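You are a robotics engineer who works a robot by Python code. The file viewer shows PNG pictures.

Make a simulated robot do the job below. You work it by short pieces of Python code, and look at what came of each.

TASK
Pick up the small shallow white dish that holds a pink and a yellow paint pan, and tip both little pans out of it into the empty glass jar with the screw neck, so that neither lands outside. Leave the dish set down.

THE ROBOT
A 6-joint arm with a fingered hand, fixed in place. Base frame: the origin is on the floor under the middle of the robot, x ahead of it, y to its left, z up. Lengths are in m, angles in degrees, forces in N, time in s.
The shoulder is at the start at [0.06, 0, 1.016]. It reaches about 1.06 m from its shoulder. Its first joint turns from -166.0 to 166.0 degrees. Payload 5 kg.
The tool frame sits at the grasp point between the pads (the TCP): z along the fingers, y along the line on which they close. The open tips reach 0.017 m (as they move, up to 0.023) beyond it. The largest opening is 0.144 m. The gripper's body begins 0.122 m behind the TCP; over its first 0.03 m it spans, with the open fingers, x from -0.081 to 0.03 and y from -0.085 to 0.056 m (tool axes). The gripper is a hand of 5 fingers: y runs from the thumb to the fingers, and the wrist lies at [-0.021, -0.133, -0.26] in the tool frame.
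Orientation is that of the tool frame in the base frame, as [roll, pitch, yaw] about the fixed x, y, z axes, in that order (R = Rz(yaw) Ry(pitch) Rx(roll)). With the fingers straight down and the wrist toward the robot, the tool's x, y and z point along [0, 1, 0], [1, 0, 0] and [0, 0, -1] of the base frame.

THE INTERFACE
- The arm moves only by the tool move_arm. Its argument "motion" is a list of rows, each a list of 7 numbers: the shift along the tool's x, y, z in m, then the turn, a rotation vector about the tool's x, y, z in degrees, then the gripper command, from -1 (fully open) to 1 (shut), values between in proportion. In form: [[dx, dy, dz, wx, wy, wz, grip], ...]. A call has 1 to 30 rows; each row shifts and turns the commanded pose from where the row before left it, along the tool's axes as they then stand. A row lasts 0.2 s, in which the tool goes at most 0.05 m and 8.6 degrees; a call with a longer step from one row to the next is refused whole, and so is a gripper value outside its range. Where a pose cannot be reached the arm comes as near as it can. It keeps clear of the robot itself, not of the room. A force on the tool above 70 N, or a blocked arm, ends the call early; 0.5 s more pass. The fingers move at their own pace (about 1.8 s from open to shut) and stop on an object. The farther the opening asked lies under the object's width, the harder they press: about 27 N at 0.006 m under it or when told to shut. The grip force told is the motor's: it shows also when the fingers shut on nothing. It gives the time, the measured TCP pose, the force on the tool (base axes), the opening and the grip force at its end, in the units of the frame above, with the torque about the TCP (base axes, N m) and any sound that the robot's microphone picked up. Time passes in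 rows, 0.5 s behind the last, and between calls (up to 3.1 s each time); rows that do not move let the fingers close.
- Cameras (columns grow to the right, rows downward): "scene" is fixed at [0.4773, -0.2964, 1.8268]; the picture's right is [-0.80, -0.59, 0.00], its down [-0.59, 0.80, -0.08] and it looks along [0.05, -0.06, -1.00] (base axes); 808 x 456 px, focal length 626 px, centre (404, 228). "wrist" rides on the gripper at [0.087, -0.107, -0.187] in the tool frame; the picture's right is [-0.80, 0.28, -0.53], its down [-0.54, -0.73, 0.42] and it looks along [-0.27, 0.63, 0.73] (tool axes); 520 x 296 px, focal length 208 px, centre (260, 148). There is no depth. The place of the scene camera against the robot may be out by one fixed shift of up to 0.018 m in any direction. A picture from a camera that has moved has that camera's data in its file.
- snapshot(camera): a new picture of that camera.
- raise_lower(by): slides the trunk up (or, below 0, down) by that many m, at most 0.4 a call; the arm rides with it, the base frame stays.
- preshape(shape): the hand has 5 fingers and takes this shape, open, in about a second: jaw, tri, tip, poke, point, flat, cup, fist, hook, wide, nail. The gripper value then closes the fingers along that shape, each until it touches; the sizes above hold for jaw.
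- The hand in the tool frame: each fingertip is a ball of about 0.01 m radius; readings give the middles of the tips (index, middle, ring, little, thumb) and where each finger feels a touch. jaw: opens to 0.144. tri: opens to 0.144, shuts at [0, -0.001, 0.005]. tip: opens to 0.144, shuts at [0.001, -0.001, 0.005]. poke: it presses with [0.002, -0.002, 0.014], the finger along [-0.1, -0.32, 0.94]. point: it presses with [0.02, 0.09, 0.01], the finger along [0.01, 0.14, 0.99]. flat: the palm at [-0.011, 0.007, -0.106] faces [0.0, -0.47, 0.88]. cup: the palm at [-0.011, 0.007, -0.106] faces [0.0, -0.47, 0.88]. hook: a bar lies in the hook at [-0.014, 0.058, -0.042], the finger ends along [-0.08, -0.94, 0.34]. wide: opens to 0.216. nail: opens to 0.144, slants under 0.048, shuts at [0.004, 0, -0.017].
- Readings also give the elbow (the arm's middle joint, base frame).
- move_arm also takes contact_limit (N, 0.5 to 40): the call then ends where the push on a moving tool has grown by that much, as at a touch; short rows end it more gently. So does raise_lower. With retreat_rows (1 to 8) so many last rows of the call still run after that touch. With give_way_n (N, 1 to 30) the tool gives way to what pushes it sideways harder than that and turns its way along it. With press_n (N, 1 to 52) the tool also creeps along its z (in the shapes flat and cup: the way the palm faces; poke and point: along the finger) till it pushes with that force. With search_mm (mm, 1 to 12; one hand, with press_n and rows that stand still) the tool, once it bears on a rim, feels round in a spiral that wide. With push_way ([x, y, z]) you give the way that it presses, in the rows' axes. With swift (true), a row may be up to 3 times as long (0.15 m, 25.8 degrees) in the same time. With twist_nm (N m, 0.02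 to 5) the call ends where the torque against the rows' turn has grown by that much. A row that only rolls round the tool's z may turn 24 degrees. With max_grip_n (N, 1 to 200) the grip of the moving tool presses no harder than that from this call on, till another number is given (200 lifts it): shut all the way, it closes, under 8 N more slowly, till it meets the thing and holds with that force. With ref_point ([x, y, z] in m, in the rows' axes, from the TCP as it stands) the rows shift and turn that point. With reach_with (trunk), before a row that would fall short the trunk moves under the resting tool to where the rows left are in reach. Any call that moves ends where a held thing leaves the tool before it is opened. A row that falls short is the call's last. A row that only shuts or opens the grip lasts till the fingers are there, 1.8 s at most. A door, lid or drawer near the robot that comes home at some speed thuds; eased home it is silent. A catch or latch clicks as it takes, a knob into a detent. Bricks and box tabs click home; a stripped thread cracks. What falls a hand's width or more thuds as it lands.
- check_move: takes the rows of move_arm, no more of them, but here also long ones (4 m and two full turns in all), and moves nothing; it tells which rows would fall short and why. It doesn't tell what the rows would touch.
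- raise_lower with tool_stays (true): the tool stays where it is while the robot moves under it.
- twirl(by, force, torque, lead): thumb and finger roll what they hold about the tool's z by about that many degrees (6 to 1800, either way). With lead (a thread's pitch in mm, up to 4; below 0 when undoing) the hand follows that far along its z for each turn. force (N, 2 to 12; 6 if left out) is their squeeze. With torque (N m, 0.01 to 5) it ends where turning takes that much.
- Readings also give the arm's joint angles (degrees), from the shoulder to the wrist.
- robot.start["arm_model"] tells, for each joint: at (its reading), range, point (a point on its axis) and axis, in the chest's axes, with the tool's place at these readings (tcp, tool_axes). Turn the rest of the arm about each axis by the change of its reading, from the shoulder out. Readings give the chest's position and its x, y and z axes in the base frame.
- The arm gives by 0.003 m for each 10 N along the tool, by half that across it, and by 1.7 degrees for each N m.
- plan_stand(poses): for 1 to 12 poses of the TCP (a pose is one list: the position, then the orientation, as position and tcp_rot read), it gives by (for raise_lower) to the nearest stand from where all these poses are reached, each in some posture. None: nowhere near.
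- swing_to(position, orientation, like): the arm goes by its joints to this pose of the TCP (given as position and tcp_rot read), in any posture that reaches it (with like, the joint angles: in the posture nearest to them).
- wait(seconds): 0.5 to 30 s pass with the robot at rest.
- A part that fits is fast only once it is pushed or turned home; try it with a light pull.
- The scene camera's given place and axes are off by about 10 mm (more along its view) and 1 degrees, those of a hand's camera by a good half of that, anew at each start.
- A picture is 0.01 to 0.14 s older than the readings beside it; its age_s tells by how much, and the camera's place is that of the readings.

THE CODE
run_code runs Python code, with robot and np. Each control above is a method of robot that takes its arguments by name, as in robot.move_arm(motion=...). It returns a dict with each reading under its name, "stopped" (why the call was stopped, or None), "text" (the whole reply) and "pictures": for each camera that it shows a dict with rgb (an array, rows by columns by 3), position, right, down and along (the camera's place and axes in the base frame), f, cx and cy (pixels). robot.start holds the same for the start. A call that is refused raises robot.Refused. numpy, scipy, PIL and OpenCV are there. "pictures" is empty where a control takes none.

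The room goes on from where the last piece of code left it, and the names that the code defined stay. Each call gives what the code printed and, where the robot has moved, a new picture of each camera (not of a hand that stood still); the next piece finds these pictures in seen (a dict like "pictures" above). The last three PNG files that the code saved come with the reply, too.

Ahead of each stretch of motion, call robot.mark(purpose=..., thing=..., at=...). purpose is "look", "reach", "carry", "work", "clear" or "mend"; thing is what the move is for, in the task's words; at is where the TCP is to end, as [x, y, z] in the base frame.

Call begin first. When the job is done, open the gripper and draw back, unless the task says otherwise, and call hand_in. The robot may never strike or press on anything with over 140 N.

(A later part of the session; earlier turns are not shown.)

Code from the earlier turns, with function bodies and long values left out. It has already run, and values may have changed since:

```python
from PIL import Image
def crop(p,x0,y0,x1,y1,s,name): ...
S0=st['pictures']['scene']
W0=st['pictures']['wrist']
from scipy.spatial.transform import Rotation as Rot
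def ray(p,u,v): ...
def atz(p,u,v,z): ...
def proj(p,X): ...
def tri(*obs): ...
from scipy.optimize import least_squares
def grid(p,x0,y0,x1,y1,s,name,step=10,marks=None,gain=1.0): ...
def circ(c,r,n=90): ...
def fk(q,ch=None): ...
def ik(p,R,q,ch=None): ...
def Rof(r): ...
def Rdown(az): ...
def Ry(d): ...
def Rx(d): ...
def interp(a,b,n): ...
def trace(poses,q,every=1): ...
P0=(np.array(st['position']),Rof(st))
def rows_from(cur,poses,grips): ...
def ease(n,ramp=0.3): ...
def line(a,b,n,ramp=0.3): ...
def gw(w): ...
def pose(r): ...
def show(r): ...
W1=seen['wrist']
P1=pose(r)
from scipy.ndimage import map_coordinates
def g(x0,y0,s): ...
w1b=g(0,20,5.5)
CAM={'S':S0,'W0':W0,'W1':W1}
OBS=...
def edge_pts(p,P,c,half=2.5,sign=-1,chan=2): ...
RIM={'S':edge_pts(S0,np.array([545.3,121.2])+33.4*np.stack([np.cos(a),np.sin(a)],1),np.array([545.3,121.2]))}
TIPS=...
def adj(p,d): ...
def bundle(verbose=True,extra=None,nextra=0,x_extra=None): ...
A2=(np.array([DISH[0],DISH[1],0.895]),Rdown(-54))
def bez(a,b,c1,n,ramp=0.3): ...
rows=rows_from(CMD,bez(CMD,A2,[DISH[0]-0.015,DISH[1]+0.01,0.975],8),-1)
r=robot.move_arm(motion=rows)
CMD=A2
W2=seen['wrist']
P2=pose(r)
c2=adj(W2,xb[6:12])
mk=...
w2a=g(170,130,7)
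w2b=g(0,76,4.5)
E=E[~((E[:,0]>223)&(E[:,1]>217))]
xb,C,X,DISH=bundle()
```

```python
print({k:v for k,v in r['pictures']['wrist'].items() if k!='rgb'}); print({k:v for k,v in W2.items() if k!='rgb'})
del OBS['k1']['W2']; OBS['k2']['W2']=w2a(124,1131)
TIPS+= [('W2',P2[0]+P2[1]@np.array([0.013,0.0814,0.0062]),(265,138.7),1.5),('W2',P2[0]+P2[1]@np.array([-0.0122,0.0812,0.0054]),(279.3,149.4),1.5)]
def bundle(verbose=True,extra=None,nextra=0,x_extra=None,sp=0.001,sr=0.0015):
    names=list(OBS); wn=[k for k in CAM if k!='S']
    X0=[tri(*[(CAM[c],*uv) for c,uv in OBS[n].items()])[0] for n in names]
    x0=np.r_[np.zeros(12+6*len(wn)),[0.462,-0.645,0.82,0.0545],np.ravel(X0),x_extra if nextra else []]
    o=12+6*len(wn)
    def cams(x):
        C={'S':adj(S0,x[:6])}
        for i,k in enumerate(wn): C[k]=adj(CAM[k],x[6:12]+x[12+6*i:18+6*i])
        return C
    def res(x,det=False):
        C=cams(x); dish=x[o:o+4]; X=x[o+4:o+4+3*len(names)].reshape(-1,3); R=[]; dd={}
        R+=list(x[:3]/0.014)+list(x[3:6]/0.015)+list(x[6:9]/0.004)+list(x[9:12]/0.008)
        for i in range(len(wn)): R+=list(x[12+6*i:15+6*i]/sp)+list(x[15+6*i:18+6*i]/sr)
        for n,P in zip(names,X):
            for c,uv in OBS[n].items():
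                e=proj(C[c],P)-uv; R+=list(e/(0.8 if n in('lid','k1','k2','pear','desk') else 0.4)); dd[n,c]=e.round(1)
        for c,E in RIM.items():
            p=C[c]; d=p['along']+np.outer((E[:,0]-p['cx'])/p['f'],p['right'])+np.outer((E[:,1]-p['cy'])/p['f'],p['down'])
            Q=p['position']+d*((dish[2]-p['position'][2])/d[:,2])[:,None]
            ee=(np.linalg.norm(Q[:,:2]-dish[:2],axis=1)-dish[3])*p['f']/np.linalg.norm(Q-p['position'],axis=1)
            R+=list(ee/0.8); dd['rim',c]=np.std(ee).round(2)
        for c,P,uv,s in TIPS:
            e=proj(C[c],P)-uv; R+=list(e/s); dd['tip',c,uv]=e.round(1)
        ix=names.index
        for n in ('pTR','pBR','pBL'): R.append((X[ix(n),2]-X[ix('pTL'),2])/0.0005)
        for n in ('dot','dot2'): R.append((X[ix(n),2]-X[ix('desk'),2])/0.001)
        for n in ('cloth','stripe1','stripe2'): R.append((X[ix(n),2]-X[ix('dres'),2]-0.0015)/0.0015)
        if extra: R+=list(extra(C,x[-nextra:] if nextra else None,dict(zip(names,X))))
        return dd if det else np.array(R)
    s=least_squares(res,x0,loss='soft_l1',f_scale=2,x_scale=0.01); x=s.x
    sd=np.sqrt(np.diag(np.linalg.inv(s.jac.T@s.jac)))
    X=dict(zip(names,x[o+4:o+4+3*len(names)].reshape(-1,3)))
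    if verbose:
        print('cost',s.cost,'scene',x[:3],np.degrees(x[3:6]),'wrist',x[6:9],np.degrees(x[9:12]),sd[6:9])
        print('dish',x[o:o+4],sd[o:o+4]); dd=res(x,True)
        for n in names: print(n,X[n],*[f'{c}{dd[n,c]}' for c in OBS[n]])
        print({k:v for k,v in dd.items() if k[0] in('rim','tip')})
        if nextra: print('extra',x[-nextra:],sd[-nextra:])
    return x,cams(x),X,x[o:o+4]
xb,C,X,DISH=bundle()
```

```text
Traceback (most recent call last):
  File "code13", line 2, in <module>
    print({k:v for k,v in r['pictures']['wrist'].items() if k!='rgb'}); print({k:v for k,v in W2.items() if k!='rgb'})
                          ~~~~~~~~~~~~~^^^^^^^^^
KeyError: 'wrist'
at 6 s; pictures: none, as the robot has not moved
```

```python
del OBS['k1']['W2']; OBS['k2']['W2']=w2a(124,1131)
TIPS+= [('W2',P2[0]+P2[1]@np.array([0.013,0.0814,0.0062]),(265,138.7),1.5),('W2',P2[0]+P2[1]@np.array([-0.0122,0.0812,0.0054]),(279.3,149.4),1.5)]
def bundle(verbose=True,extra=None,nextra=0,x_extra=None,sp=0.001,sr=0.0015):
    names=list(OBS); wn=[k for k in CAM if k!='S']
    X0=[tri(*[(CAM[c],*uv) for c,uv in OBS[n].items()])[0] for n in names]
    x0=np.r_[np.zeros(12+6*len(wn)),[0.462,-0.645,0.82,0.0545],np.ravel(X0),x_extra if nextra else []]
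    o=12+6*len(wn)
    def cams(x):
        C={'S':adj(S0,x[:6])}
        for i,k in enumerate(wn): C[k]=adj(CAM[k],x[6:12]+x[12+6*i:18+6*i])
        return C
    def res(x,det=False):
        C=cams(x); dish=x[o:o+4]; X=x[o+4:o+4+3*len(names)].reshape(-1,3); R=[]; dd={}
        R+=list(x[:3]/0.014)+list(x[3:6]/0.015)+list(x[6:9]/0.004)+list(x[9:12]/0.008)
        for i in range(len(wn)): R+=list(x[12+6*i:15+6*i]/sp)+list(x[15+6*i:18+6*i]/sr)
        for n,P in zip(names,X):
            for c,uv in OBS[n].items():
                e=proj(C[c],P)-uv; R+=list(e/(0.8 if n in('lid','k1','k2','pear','desk') else 0.4)); dd[n,c]=e.round(1)
        for c,E in RIM.items():
            p=C[c]; d=p['along']+np.outer((E[:,0]-p['cx'])/p['f'],p['right'])+np.outer((E[:,1]-p['cy'])/p['f'],p['down'])
            Q=p['position']+d*((dish[2]-p['position'][2])/d[:,2])[:,None]
            ee=(np.linalg.norm(Q[:,:2]-dish[:2],axis=1)-dish[3])*p['f']/np.linalg.norm(Q-p['position'],axis=1)
            R+=list(ee/0.8); dd['rim',c]=np.std(ee).round(2)
        for c,P,uv,s in TIPS:
            e=proj(C[c],P)-uv; R+=list(e/s); dd['tip',c,uv]=e.round(1)
        ix=names.index
        for n in ('pTR','pBR','pBL'): R.append((X[ix(n),2]-X[ix('pTL'),2])/0.0005)
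        for n in ('dot','dot2'): R.append((X[ix(n),2]-X[ix('desk'),2])/0.001)
        for n in ('cloth','stripe1','stripe2'): R.append((X[ix(n),2]-X[ix('dres'),2]-0.0015)/0.0015)
        if extra: R+=list(extra(C,x[-nextra:] if nextra else None,dict(zip(names,X))))
        return dd if det else np.array(R)
    s=least_squares(res,x0,loss='soft_l1',f_scale=2,x_scale=0.01); x=s.x
    sd=np.sqrt(np.diag(np.linalg.inv(s.jac.T@s.jac)))
    X=dict(zip(names,x[o+4:o+4+3*len(names)].reshape(-1,3)))
    if verbose:
        print('cost',s.cost,'scene',x[:3],np.degrees(x[3:6]),'wrist',x[6:9],np.degrees(x[9:12]),sd[6:9])
        print('dish',x[o:o+4],sd[o:o+4]); dd=res(x,True)
        for n in names: print(n,X[n],*[f'{c}{dd[n,c]}' for c in OBS[n]])
        print({k:v for k,v in dd.items() if k[0] in('rim','tip')})
        if nextra: print('extra',x[-nextra:],sd[-nextra:])
    return x,cams(x),X,x[o:o+4]
xb,C,X,DISH=bundle()
sn=robot.snapshot(camera='wrist'); print(sn['text']); print({k:v for k,v in sn['pictures']['wrist'].items() if k!='rgb'}); print({k:v for k,v in W2.items() if k!='rgb'})
```

```text
cost 25.22098530192422 scene [ 0.0032 -0.013   0.0115] [ 0.2997 -0.5153 -0.5253] wrist [ 0.0026 -0.      0.0027] [ 0.5722 -0.0242 -0.4833] [0.0015 0.0016 0.0035]
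dish [ 0.4612 -0.6448  0.8237  0.0542] [0.0014 0.0026 0.0032 0.0004]
pTL [ 0.6981 -0.3488  0.7475] S[-0.1 -0.4] W0[-0.4  0.2] W1[-0.2  0.4]
pTR [ 0.6008 -0.461   0.7475] S[ 0.3 -0.3] W0[-0.4  0.1] W1[ 0.  -0.1] W2[-0.1 -0. ]
pBR [ 0.521  -0.3918  0.7474] S[0.2 0.1] W0[ 0.  -0.5] W1[ 0.1 -0.1]
pBL [ 0.6184 -0.2801  0.7475] S[-0.  -0.3] W0[ 0.2 -0. ] W1[-0.2  0.2]
desk [ 0.3961 -0.371   0.738 ] S[ 1.  -0.6] W0[-0.6  0.3] W1[-0.7 -0.6]
er1 [ 0.4944 -0.4041  0.7509] S[ 0.1 -0.3] W1[-0.2  0.1]
er2 [ 0.4749 -0.4135  0.751 ] S[-0.  0.] W1[ 0. -0.]
ertext [ 0.4671 -0.3711  0.7503] S[-0.1  0.1] W0[0.2 0.1] W1[-0. -0.]
pen1 [ 0.7339 -0.3985  0.7469] S[ 0. -0.] W0[0.1 0. ] W1[-0.1  0. ]
pen2 [ 0.65   -0.5122  0.7451] S[-0.3  0.1] W0[-0.  -0.6] W1[ 0.2 -0.4] W2[0.2 0.4]
dres [ 0.4809 -0.5106  0.7999] S[0.4 0.3] W1[ 0.2 -0.1] W2[-0.2 -0.2]
cloth [ 0.3856 -0.6719  0.8015] S[ 0.2 -0.1] W1[-0.4 -0.1]
stripe1 [ 0.3734 -0.6878  0.8018] S[-0.2 -0.1] W1[0.1 0.3]
stripe2 [ 0.3389 -0.7254  0.8014] S[0. 0.] W1[-0. -0.]
pink [ 0.472  -0.6362  0.8149] S[-0.2 -0. ] W1[0.1 0. ] W2[0.  0.1]
yel [ 0.4502 -0.6543  0.8143] S[0.1 0.1] W1[ 0.1 -0. ] W2[-0.1 -0.1]
lid [ 0.6027 -0.7146  0.8495] S[-0.5  0.1] W1[0.2 0.2] W2[0.4 0. ]
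k1 [ 0.3487 -0.6259  0.6955] S[-0.1  0.3] W0[0.6 0.7] W1[-0.3 -0.3]
k2 [ 0.3481 -0.6213  0.549 ] S[0.1 0.5] W1[ 0.2 -0.2] W2[-0.  -0.2]
dot [ 0.8242 -0.3079  0.738 ] S[-0.   0.1] W1[ 0.1 -0.1]
pear [ 0.8771 -0.0757  0.7571] S[-0.1  0.3] W0[0.6 0.4]
dot2 [ 0.7454 -0.3336  0.7382] S[-0.1  0.1] W1[0.1 0. ]
{('rim', 'S'): np.float64(0.22), ('rim', 'W1'): np.float64(0.22), ('rim', 'W2'): np.float64(0.42), ('tip', 'W1', (265, 138.7)): array([-0.8,  0.7]), ('tip', 'W1', (279.3, 149.4)): array([-0.3,  0.2]), ('tip', 'W2', (265, 138.7)): array([ 0.7, -0. ]), ('tip', 'W2', (279.3, 149.4)): array([ 1.2, -0.5])}
taken
{'position': array([ 0.4727, -0.5075,  1.0833]), 'right': array([-0.4726, -0.7003,  0.535 ]), 'down': array([-0.8683,  0.2659, -0.4189]), 'along': array([ 0.1511, -0.6625, -0.7337]), 'f': 208.1, 'cx': 260.0, 'cy': 148.0, 'age_s': 0.022}
{'position': array([ 0.4727, -0.5075,  1.0833]), 'right': array([-0.4726, -0.7003,  0.535 ]), 'down': array([-0.8683,  0.2659, -0.4189]), 'along': array([ 0.1511, -0.6625, -0.7337]), 'f': 208.1, 'cx': 260.0, 'cy': 148.0, 'age_s': 0.022}
at 6 s; pictures: none, as the robot has not moved
```

```python
G=(np.array([0.4610,-0.6448,0.8255]),Rdown(-54))
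robot.mark(purpose='reach',thing='small shallow white dish',at=[float(v) for v in G[0]])
ps=line(CMD,G,6,0.45)
rows=rows_from(CMD,ps,[gw(w) for w in np.linspace(0.141,0.131,6)])
r=robot.move_arm(motion=rows); show(r); CMD=G
```

```text
t: 7.9
position: [0.4619, -0.6433, 0.825]
tcp_rot: [-179.9, 0.3, 36.2]
wrist_force: [0.1, 0.0, 0.3]
wrist_torque: [0.03, 0.02, -0.01]
grip_width: 0.1312
finger_force: 0.1
shape: tri
fingertips: [[0.013, 0.0751, 0.0059], [-0.0123, 0.075, 0.0055], [-0.0342, -0.0095, -0.0784], [-0.0523, -0.0115, -0.0885], [0.0002, -0.0755, 0.0048]]
joint angles: [60.7, 39.5, 0.0, 81.4, 3.8, 26.3, -22.0]
elbow: [0.1875, -0.223, 1.2635]
joints allow a turn about the tool's z of: [0.0, 0.0]
trunk travel left (down, up): [-0.425, 0.165]
chest position: [0.0008, -0.0016, 1.0153]
chest axes: [[1.0, 0.0, -0.0006], [0.0, 1.0, 0.0014], [0.0006, -0.0014, 1.0]]
at 8 s; pictures: scene, wrist
```

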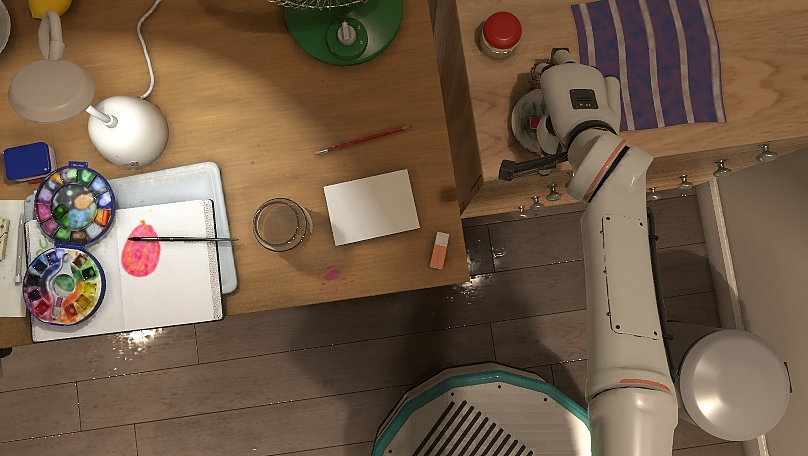

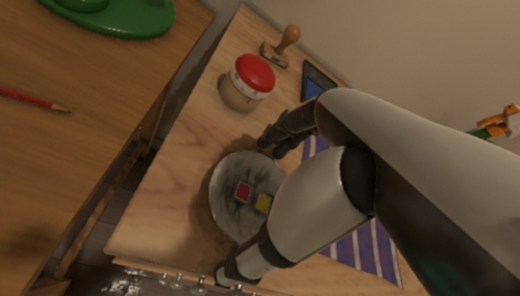

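```python
W3=seen['wrist'];P3=pose(r);r3=r
print(P3[1].T@(W3['position']-P3[0]),P3[1].T@W3['right'],P3[1].T@W3['along'])
c3=adj(W3,xb[6:12])
tips=P3[0]+np.array(r['fingertips'])@P3[1].T
sh=tips.copy(); sh[:,2]=0.80
mk=[(proj(c3,circ(DISH[:3],DISH[3],40)),(255,0,0),1),(proj(c3,np.array(list(X.values()))),(0,255,0),2),(proj(c3,tips),(0,128,255),3),(proj(c3,sh[[0,1,4]]),(255,255,0),3)]
grid(W3,180,110,320,296,6.5,'a.png',gain=2.2,marks=mk)
grid(W3,0,40,280,296,4,'b.png',gain=1.6,marks=mk)
```

```text
[ 0.0881 -0.1065 -0.1875] [-0.7974  0.2841 -0.5323] [-0.2665  0.6259  0.733 ]
at 8 s; pictures: a.png, b.png
```

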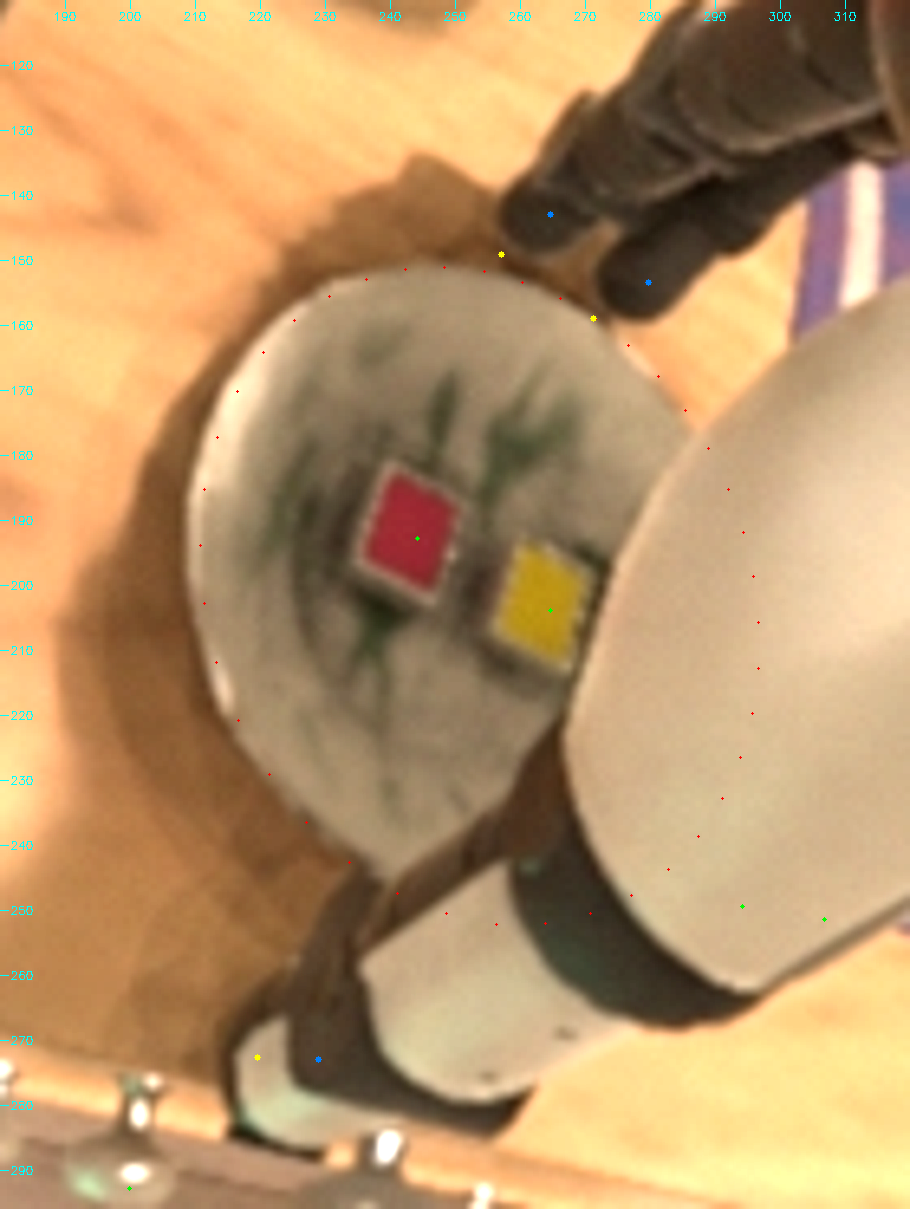

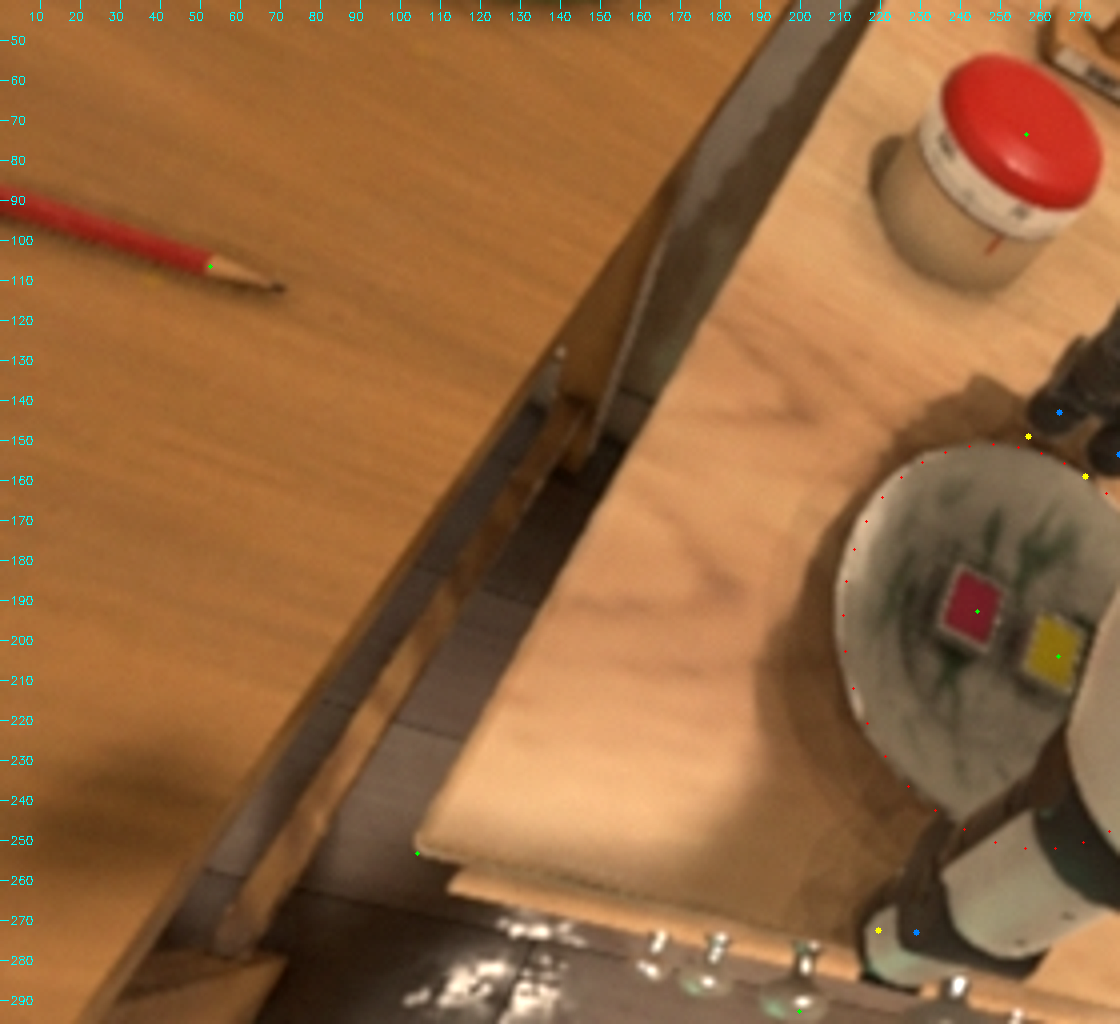

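```python
w3a=g(180,110,6.5); w3b=g(0,40,4)
CAM['W3']=W3
OBS['pink']['W3']=w3a(409,531); OBS['yel']['W3']=w3a(543,604); OBS['pen2']['W3']=w3b(211,265); OBS['dres']['W3']=w3b(414,849); OBS['lid']['W3']=w3b(1021,130); OBS['k1']['W3']=w3a(120,1176)
E=proj(c3,circ(DISH[:3],DISH[3],60))+[-1,-0.3]
E=E[((E[:,0]<232)|(E[:,1]<174))&~((E[:,0]>256)&(E[:,0]<277))]
RIM['W3']=edge_pts(W3,E,np.array([252,200]),half=2.5)
grid(W3,180,110,320,296,6.5,'a.png',gain=2.2,marks=[(RIM['W3'],(255,0,0),2)])
xb,C,X,DISH=bundle()
print('dish in tool',P3[1].T@(DISH[:3]-P3[0]), G[1].T@(DISH[:3]-G[0]))
```

```text
cost 125.06147552910974 scene [ 0.0102 -0.0086  0.008 ] [ 0.5696 -0.9926 -0.477 ] wrist [ 0.0032 -0.      0.0027] [ 0.5869 -0.1159 -0.3234] [0.0013 0.0015 0.0035]
dish [ 0.4621 -0.6454  0.8219  0.0545] [0.0013 0.0025 0.003  0.0003]
pTL [ 0.7013 -0.3482  0.7455] S[-0.1 -0.4] W0[-0.3  0.1] W1[-0.2  0.4]
pTR [ 0.6031 -0.4609  0.7454] S[ 0.4 -0.2] W0[-0.3  0. ] W1[-0.  -0.1] W2[-0.1 -0.1]
pBR [ 0.5229 -0.3913  0.7453] S[0.2 0.1] W0[ 0.1 -0.5] W1[ 0.1 -0.1]
pBL [ 0.6212 -0.279   0.7455] S[-0.1 -0.3] W0[ 0.2 -0.1] W1[-0.2  0.3]
desk [ 0.3976 -0.3703  0.7359] S[ 1.  -0.5] W0[-0.5  0.3] W1[-0.7 -0.7]
er1 [ 0.4962 -0.4037  0.7488] S[ 0.1 -0.3] W1[-0.2  0.1]
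er2 [ 0.4766 -0.4131  0.7489] S[-0.  0.] W1[ 0. -0.]
ertext [ 0.4688 -0.3704  0.7483] S[-0.1  0.1] W0[0.2 0.2] W1[-0. -0.]
pen1 [ 0.7375 -0.3982  0.7445] S[-0. -0.] W0[ 0.1 -0. ] W1[-0.1  0.1]
pen2 [ 0.653  -0.5128  0.742 ] S[-0.3  0. ] W0[ 0.1 -0.5] W1[ 0.3 -0.3] W2[0.5 0.3] W3[-0.3  0.1]
dres [ 0.4818 -0.5106  0.7985] S[0.6 0.4] W1[0.2 0.1] W2[-0.1  0. ] W3[-0.1 -0.3]
cloth [ 0.3864 -0.6722  0.8   ] S[ 0.3 -0.1] W1[-0.4 -0.1]
stripe1 [ 0.3742 -0.6881  0.8003] S[-0.2 -0.1] W1[0.1 0.2]
stripe2 [ 0.3396 -0.7256  0.7999] S[0.1 0. ] W1[-0.1 -0.1]
pink [ 0.473  -0.6365  0.8142] S[-0.1 -0.1] W1[ 0.2 -0.1] W2[ 0. -0.] W3[-0.   0.2]
yel [ 0.4511 -0.6543  0.8142] S[0.2 0.1] W1[ 0.2 -0.2] W2[ 0.  -0.1] W3[-0.1  0.1]
lid [ 0.6041 -0.7153  0.8491] S[-0.7  0.2] W1[ 0.3 -0.1] W2[ 0.3 -0.3] W3[0.2 0.4]
k1 [ 0.3533 -0.6306  0.6701] S[-3.  -0.7] W0[-1.2  1.9] W1[-2.  -0.6] W3[31.9  0.5]
k2 [ 0.3501 -0.6208  0.5472] S[0.6 0.9] W1[ 0.2 -0.6] W2[-0.2 -0.5]
dot [ 0.8288 -0.3071  0.7358] S[-0.   0.1] W1[ 0.1 -0.1]
pear [ 0.8824 -0.0729  0.755 ] S[-0.1  0.2] W0[0.4 0.2]
dot2 [ 0.7492 -0.3329  0.736 ] S[-0.1  0.1] W1[0.1 0. ]
{('rim', 'S'): np.float64(0.21), ('rim', 'W1'): np.float64(0.21), ('rim', 'W2'): np.float64(0.43), ('rim', 'W3'): np.float64(0.72), ('tip', 'W1', (265, 138.7)): array([-0.8,  0.7]), ('tip', 'W1', (279.3, 149.4)): array([-0.2,  0.2]), ('tip', 'W2', (265, 138.7)): array([0.9, 0.3]), ('tip', 'W2', (279.3, 149.4)): array([ 1.4, -0.3])}
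dish in tool [-0.0011  0.0019  0.0031] [0.0005 0.0012 0.0036]
at 8 s; pictures: a.png
```

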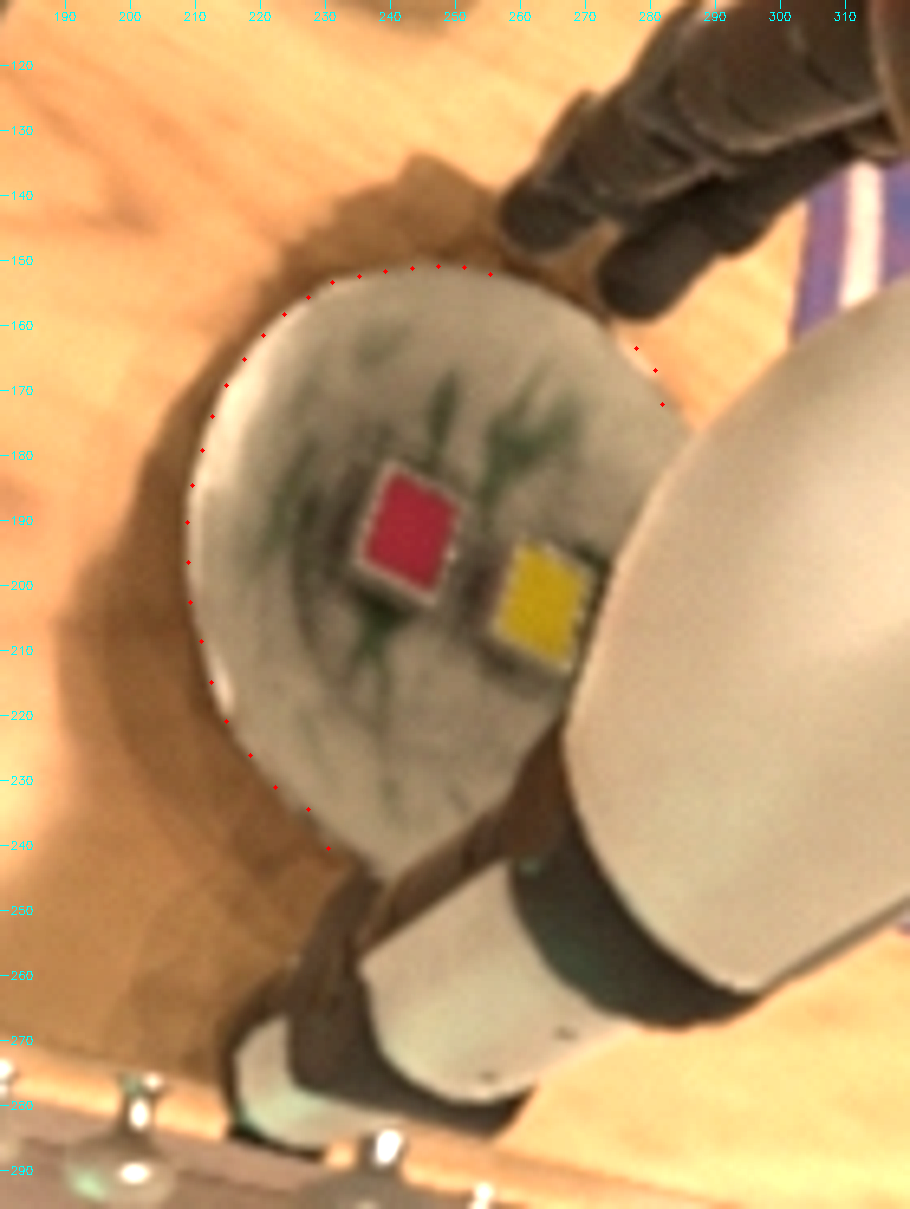

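```python
OBS['k2']['W3']=OBS['k1'].pop('W3'); RIM['W3']=RIM['W3'][RIM['W3'][:,0]<270]
G=(np.array([0.4615,-0.6452,0.8213]),Rdown(-54))
robot.mark(purpose='reach',thing='small shallow white dish',at=[float(v) for v in G[0]])
rows=rows_from(CMD,[G],gw(0.124))+[[0,0,0,0,0,0,1.0]]
r=robot.move_arm(motion=rows,max_grip_n=10); show(r); CMD=G
```

```text
t: 9.9
position: [0.464, -0.6434, 0.8203]
tcp_rot: [-179.8, 0.3, 36.2]
wrist_force: [0.6, 1.0, 0.6]
wrist_torque: [0.03, -0.01, -0.02]
grip_width: 0.1017
finger_force: 9.7
shape: tri
fingertips: [[0.0122, 0.0589, 0.0063], [-0.0115, 0.0602, 0.0067], [-0.0351, -0.0101, -0.0849], [-0.051, -0.0109, -0.0936], [0.0009, -0.0625, 0.0047]]
touch: [[0.0103, 0.0522, 0.0054], [-0.0111, 0.0514, 0.0068], -, -, [-0.0008, -0.0543, 0.004]]
joint angles: [60.7, 39.8, 0.0, 81.5, 4.1, 25.9, -22.1]
elbow: [0.1861, -0.2222, 1.266]
joints allow a turn about the tool's z of: [0.0, 0.0]
trunk travel left (down, up): [-0.425, 0.165]
chest position: [0.0008, -0.0015, 1.0153]
chest axes: [[1.0, 0.0, -0.0006], [0.0, 1.0, 0.0013], [0.0006, -0.0013, 1.0]]
at 10 s; pictures: scene, wrist
```

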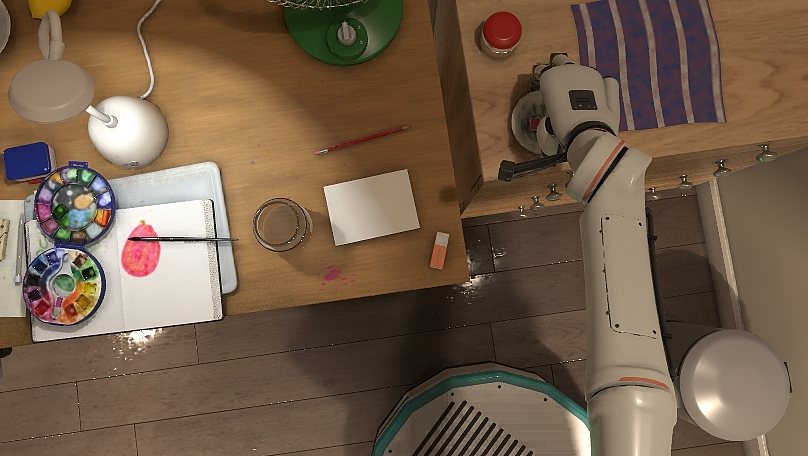

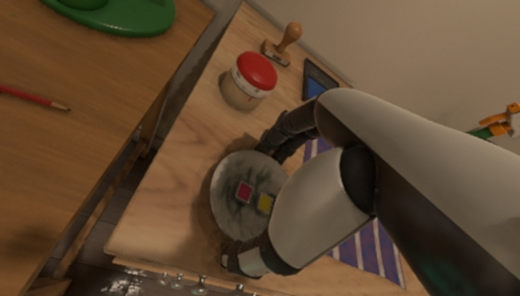

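```python
W4=seen['wrist'];P4=pose(r);r4=r
xb,C,X,DISH=bundle(False); print(DISH,X['dres'],X['desk'],xb[:12])
Sc=C['S']
# jar's neck ring and shoulder ring in the scene picture
def ring_pts(p,c,r0,half=2.0,n=48):
    im=p['rgb'].astype(float).mean(2); out=[]
    for a in np.linspace(0,2*np.pi,n,endpoint=False):
        nn=np.array([np.cos(a),np.sin(a)]); t=np.arange(-half,half+.01,.1); xy=np.array(c)+(r0+t)[:,None]*nn
        v=map_coordinates(im,[xy[:,1]-.5,xy[:,0]-.5],order=3); i=v.argmin()
        if 0<i<len(t)-1: out.append(xy[i])
    return np.array(out)
NECK=ring_pts(S0,(277,223.5),21.3); SH=ring_pts(S0,(280,225),26.5)
def fitc(P):
    s=least_squares(lambda x:np.linalg.norm(P[:,:2]-x[:2],axis=1)-x[2],[*P[:,:2].mean(0),P[:,0].std()*1.4],loss='soft_l1',f_scale=P[:,0].std()*0.02); return s.x
print(fitc(NECK),fitc(SH))
m0=[];m1=[]
for z,col in ((0.81,(255,0,0)),(0.825,(0,255,0)),(0.84,(0,128,255))):
    f=fitc(np.array([atz(Sc,u,v,z) for u,v in NECK])); print(z,f)
    m0.append((proj(C['W0'],circ([f[0],f[1],z],f[2],40)),col,2)); m1.append((proj(C['W1'],circ([f[0],f[1],z],f[2],60)),col,2))
    m0.append((proj(C['W0'],circ([f[0],f[1],0.737],0.042,30)),col,1)); m1.append((proj(C['W1'],circ([f[0],f[1],0.737],0.042,60)),col,1))
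grid(W0,195,40,255,100,16,'a.png',step=5,marks=m0)
grid(W1,0,10,60,100,11,'b.png',step=5,marks=m1,gain=1.2)
c4=adj(W4,xb[6:12])
grid(W4,180,110,320,296,6.5,'c.png',gain=2.2,marks=[(proj(c4,circ(DISH[:3],DISH[3],40)),(255,0,0),1),(proj(c4,np.array([X['pink'],X['yel']])),(0,255,0),2),(proj(c4,P4[0]+np.array([r['touch'][i] for i in (0,1,4)])@P4[1].T),(0,255,255),3)])
```

```text
[ 0.4621 -0.6457  0.8212  0.0546] [ 0.4816 -0.5106  0.7984] [ 0.3971 -0.3704  0.7367] [ 0.0046 -0.0122  0.0083  0.0064 -0.0118 -0.0082  0.0032  0.0001  0.0026  0.0103 -0.0018 -0.0063]
[276.7628 223.7609  21.446 ] [279.8063 224.9197  26.6083]
0.81 [ 0.7104 -0.2524  0.0349]
0.825 [ 0.707  -0.2533  0.0344]
0.84 [ 0.7036 -0.2541  0.0339]
at 10 s; pictures: a.png, b.png, c.png
```

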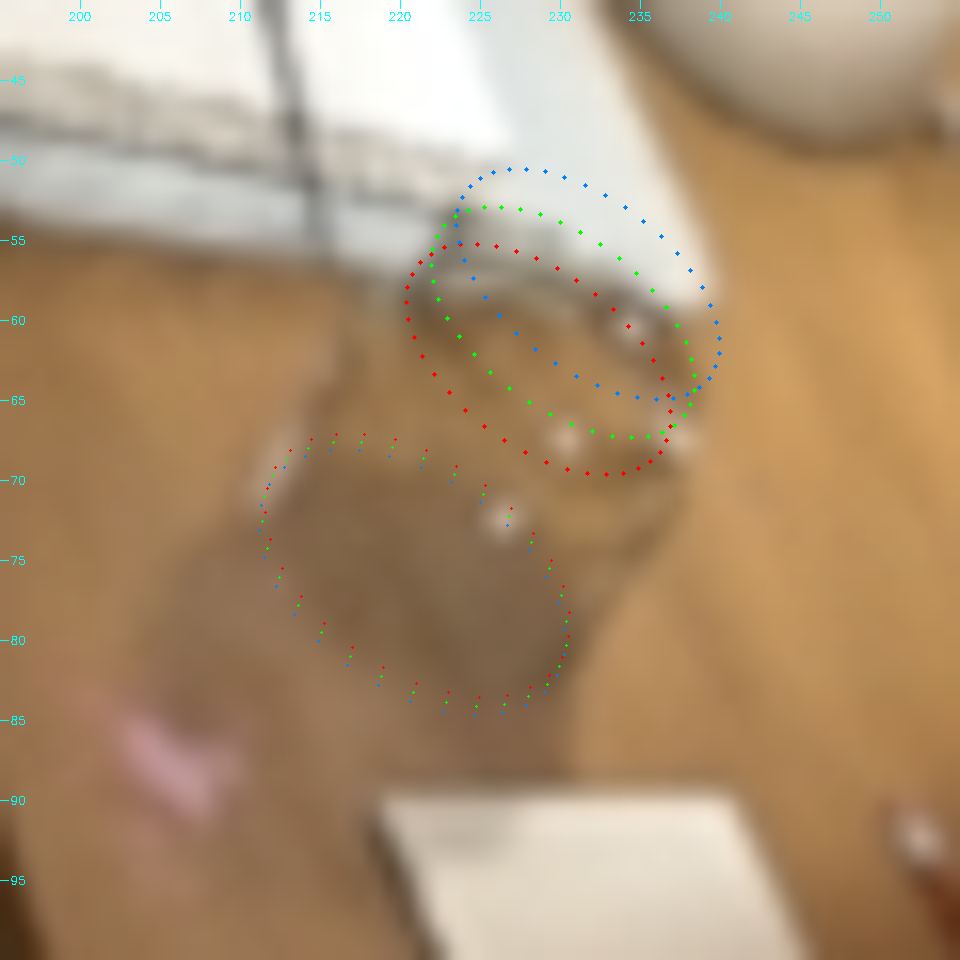

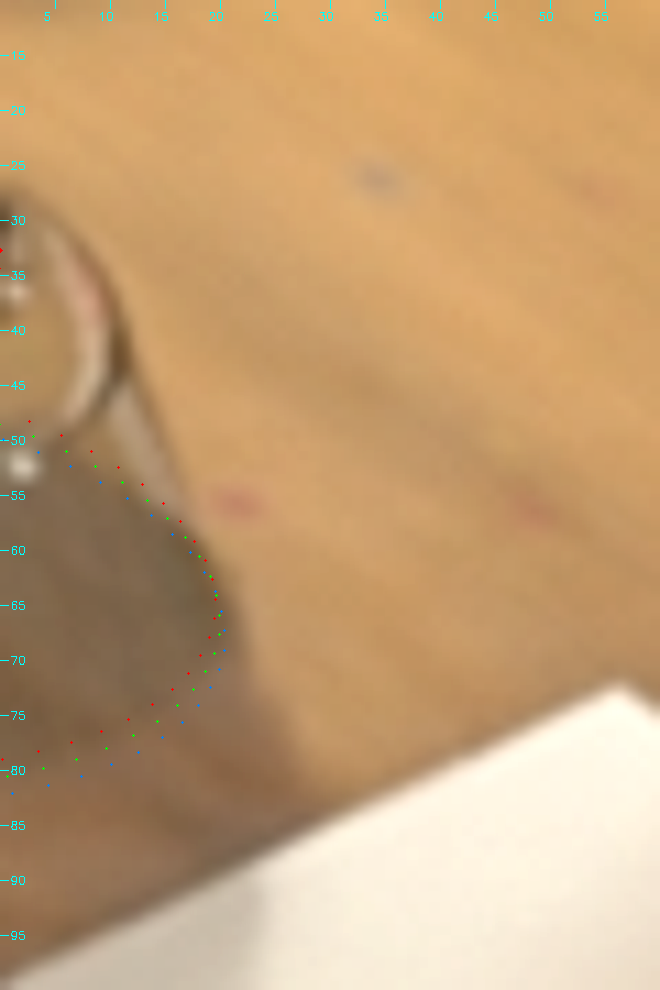

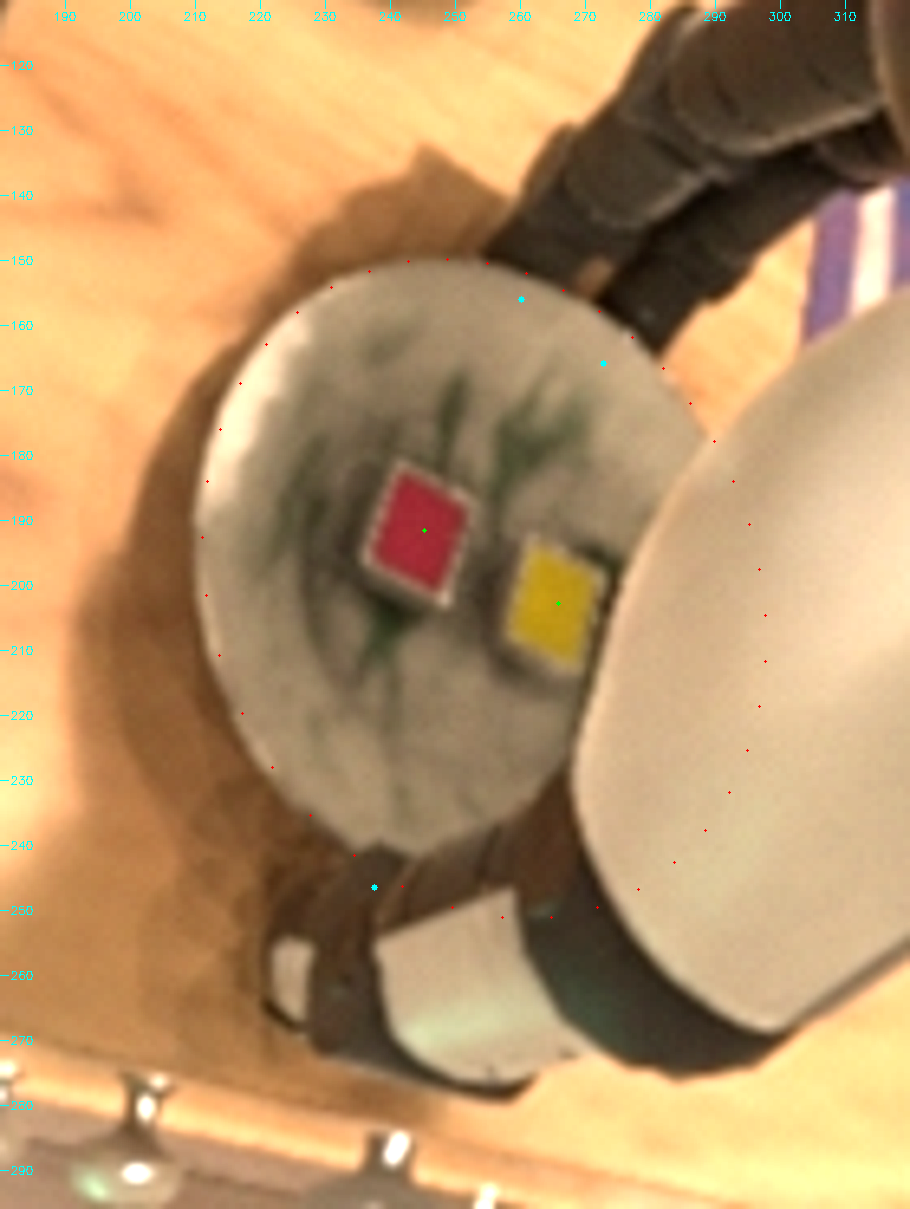

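```python
JAR=np.array([0.707,-0.2533,0.825])
RP=Rdown(-35)
PRE=(JAR-RP[:,0]*0.105+[0,0,0.058],RP)
robot.mark(purpose='carry',thing='small shallow white dish with the two paint pans',at=[float(v) for v in PRE[0]])
L1=(G[0]+[0,0,0.035],G[1])
rows=rows_from(CMD,line(CMD,L1,5,0.45),1.0)
r=robot.move_arm(motion=rows); show(r); CMD=L1
W5=robot.snapshot(camera='wrist')['pictures']['wrist']
a=grid(W4,180,130,320,290,4,'a.png',gain=2.0); b=grid(W5,180,130,320,290,4,'a.png',gain=2.0); Image.fromarray(np.hstack([a,b])).save('a.png')
```

```text
t: 11.2
position: [0.4623, -0.644, 0.8565]
tcp_rot: [-179.9, 0.3, 36.2]
wrist_force: [0.5, -0.8, -0.6]
wrist_torque: [0.0, -0.01, 0.01]
grip_width: 0.1003
finger_force: 9.7
shape: tri
fingertips: [[0.0122, 0.0589, 0.0063], [-0.0117, 0.0601, 0.0047], [-0.0352, -0.0061, -0.0932], [-0.0527, -0.0083, -0.101], [-0.0001, -0.0621, 0.0039]]
touch: [[0.0105, 0.052, 0.0064], [-0.0112, 0.0518, 0.0041], -, -, [-0.0018, -0.0538, 0.0037]]
joint angles: [60.7, 37.3, 0.0, 80.4, 1.6, 29.9, -21.6]
elbow: [0.1783, -0.2144, 1.2733]
joints allow a turn about the tool's z of: [0.0, -70.0]
trunk travel left (down, up): [-0.425, 0.165]
chest position: [0.0005, -0.0012, 1.0153]
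chest axes: [[1.0, 0.0, -0.0006], [0.0, 1.0, 0.0014], [0.0006, -0.0014, 1.0]]
at 11 s; pictures: scene, wrist, a.png
```

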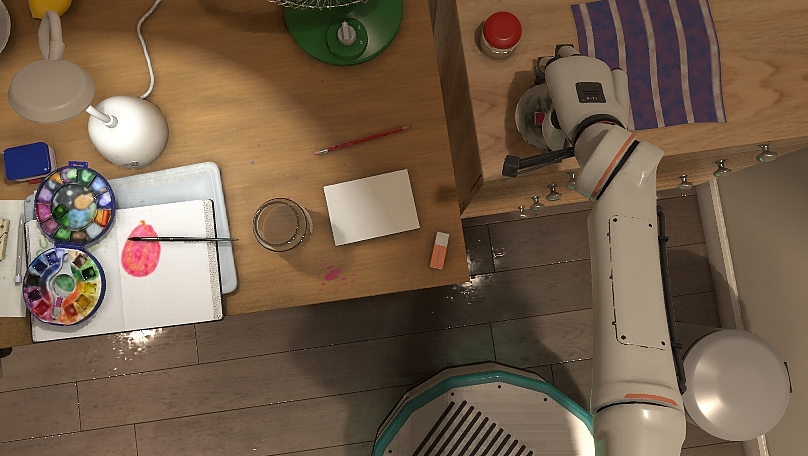

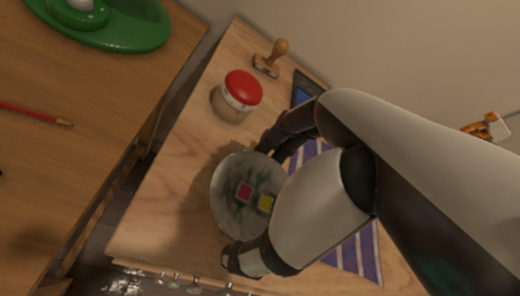

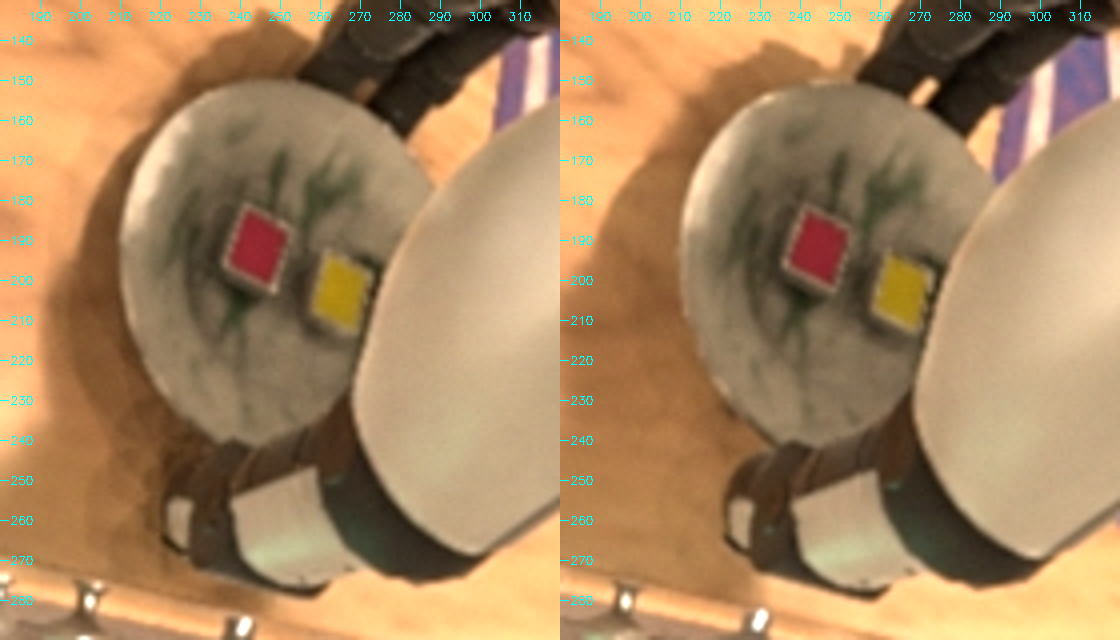

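```python
ps=bez(CMD,PRE,(CMD[0]+PRE[0])/2+[-0.03,-0.05,0.04],15,0.35)
rows=rows_from(CMD,ps,1.0)
print(np.abs(np.array(rows)).max(0)); print(robot.check_move(motion=rows)['text'])
r=robot.move_arm(motion=rows); show(r); CMD=PRE; print(PRE[0])
```

```text
[0.0378 0.009  0.0065 0.     0.     1.784  1.    ]
every row is in reach
fingertips at the last pose, as now bent (base frame): [[0.702, -0.362, 0.877], [0.689, -0.382, 0.878], [0.622, -0.363, 0.976], [0.61, -0.377, 0.984], [0.596, -0.302, 0.879]]
t: 15.1
position: [0.648, -0.3383, 0.8827]
tcp_rot: [-179.8, -0.2, 55.3]
wrist_force: [-0.6, 0.1, -0.6]
wrist_torque: [0.0, 0.0, 0.04]
grip_width: 0.1001
finger_force: 10.0
shape: tri
fingertips: [[0.0122, 0.0589, 0.0063], [-0.0117, 0.0601, 0.0047], [-0.0352, -0.0061, -0.0932], [-0.0527, -0.0083, -0.101], [-0.0001, -0.0621, 0.0039]]
touch: [[0.0106, 0.052, 0.0058], [-0.0118, 0.0522, 0.0051], -, -, [-0.0023, -0.0535, 0.0043]]
joint angles: [31.1, 22.8, 0.0, 99.0, -11.6, 24.8, 1.7]
elbow: [0.207, -0.0918, 1.3294]
joints allow a turn about the tool's z of: [0.0, 0.0]
trunk travel left (down, up): [-0.425, 0.165]
chest position: [0.001, -0.0011, 1.0156]
chest axes: [[1.0, 0.0, -0.0011], [0.0, 1.0, 0.0006], [0.0011, -0.0006, 1.0]]
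[ 0.6468 -0.3393  0.883 ]
at 15 s; pictures: scene, wrist
```

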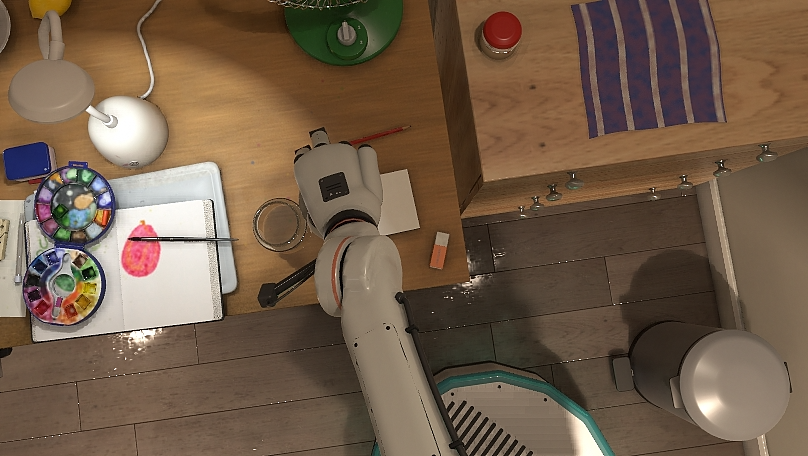

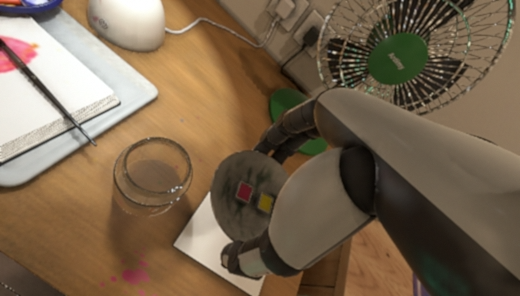

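```python
W6=seen['wrist'];P6=pose(r);r6=r
print(P6[1].T@(W6['position']-P6[0]),P6[1].T@W6['right'],P6[1].T@W6['along'])
c6=adj(W6,xb[6:12])
mk=[(proj(c6,circ(JAR,0.0344,40)),(0,255,0),2),(proj(c6,np.array(list(X.values()))),(0,128,255),3)]
grid(W6,100,120,215,230,9.5,'a.png',gain=1.3,marks=mk,step=5)
grid(W6,60,70,300,296,4.8,'b.png',gain=1.3,marks=mk)
grid(W6,100,120,215,230,9.5,'c.png',gain=1.3,step=5)
```

```text
[ 0.0868 -0.1075 -0.1874] [-0.7965  0.2848 -0.5333] [-0.2663  0.6265  0.7325]
at 15 s; pictures: a.png, b.png, c.png
```

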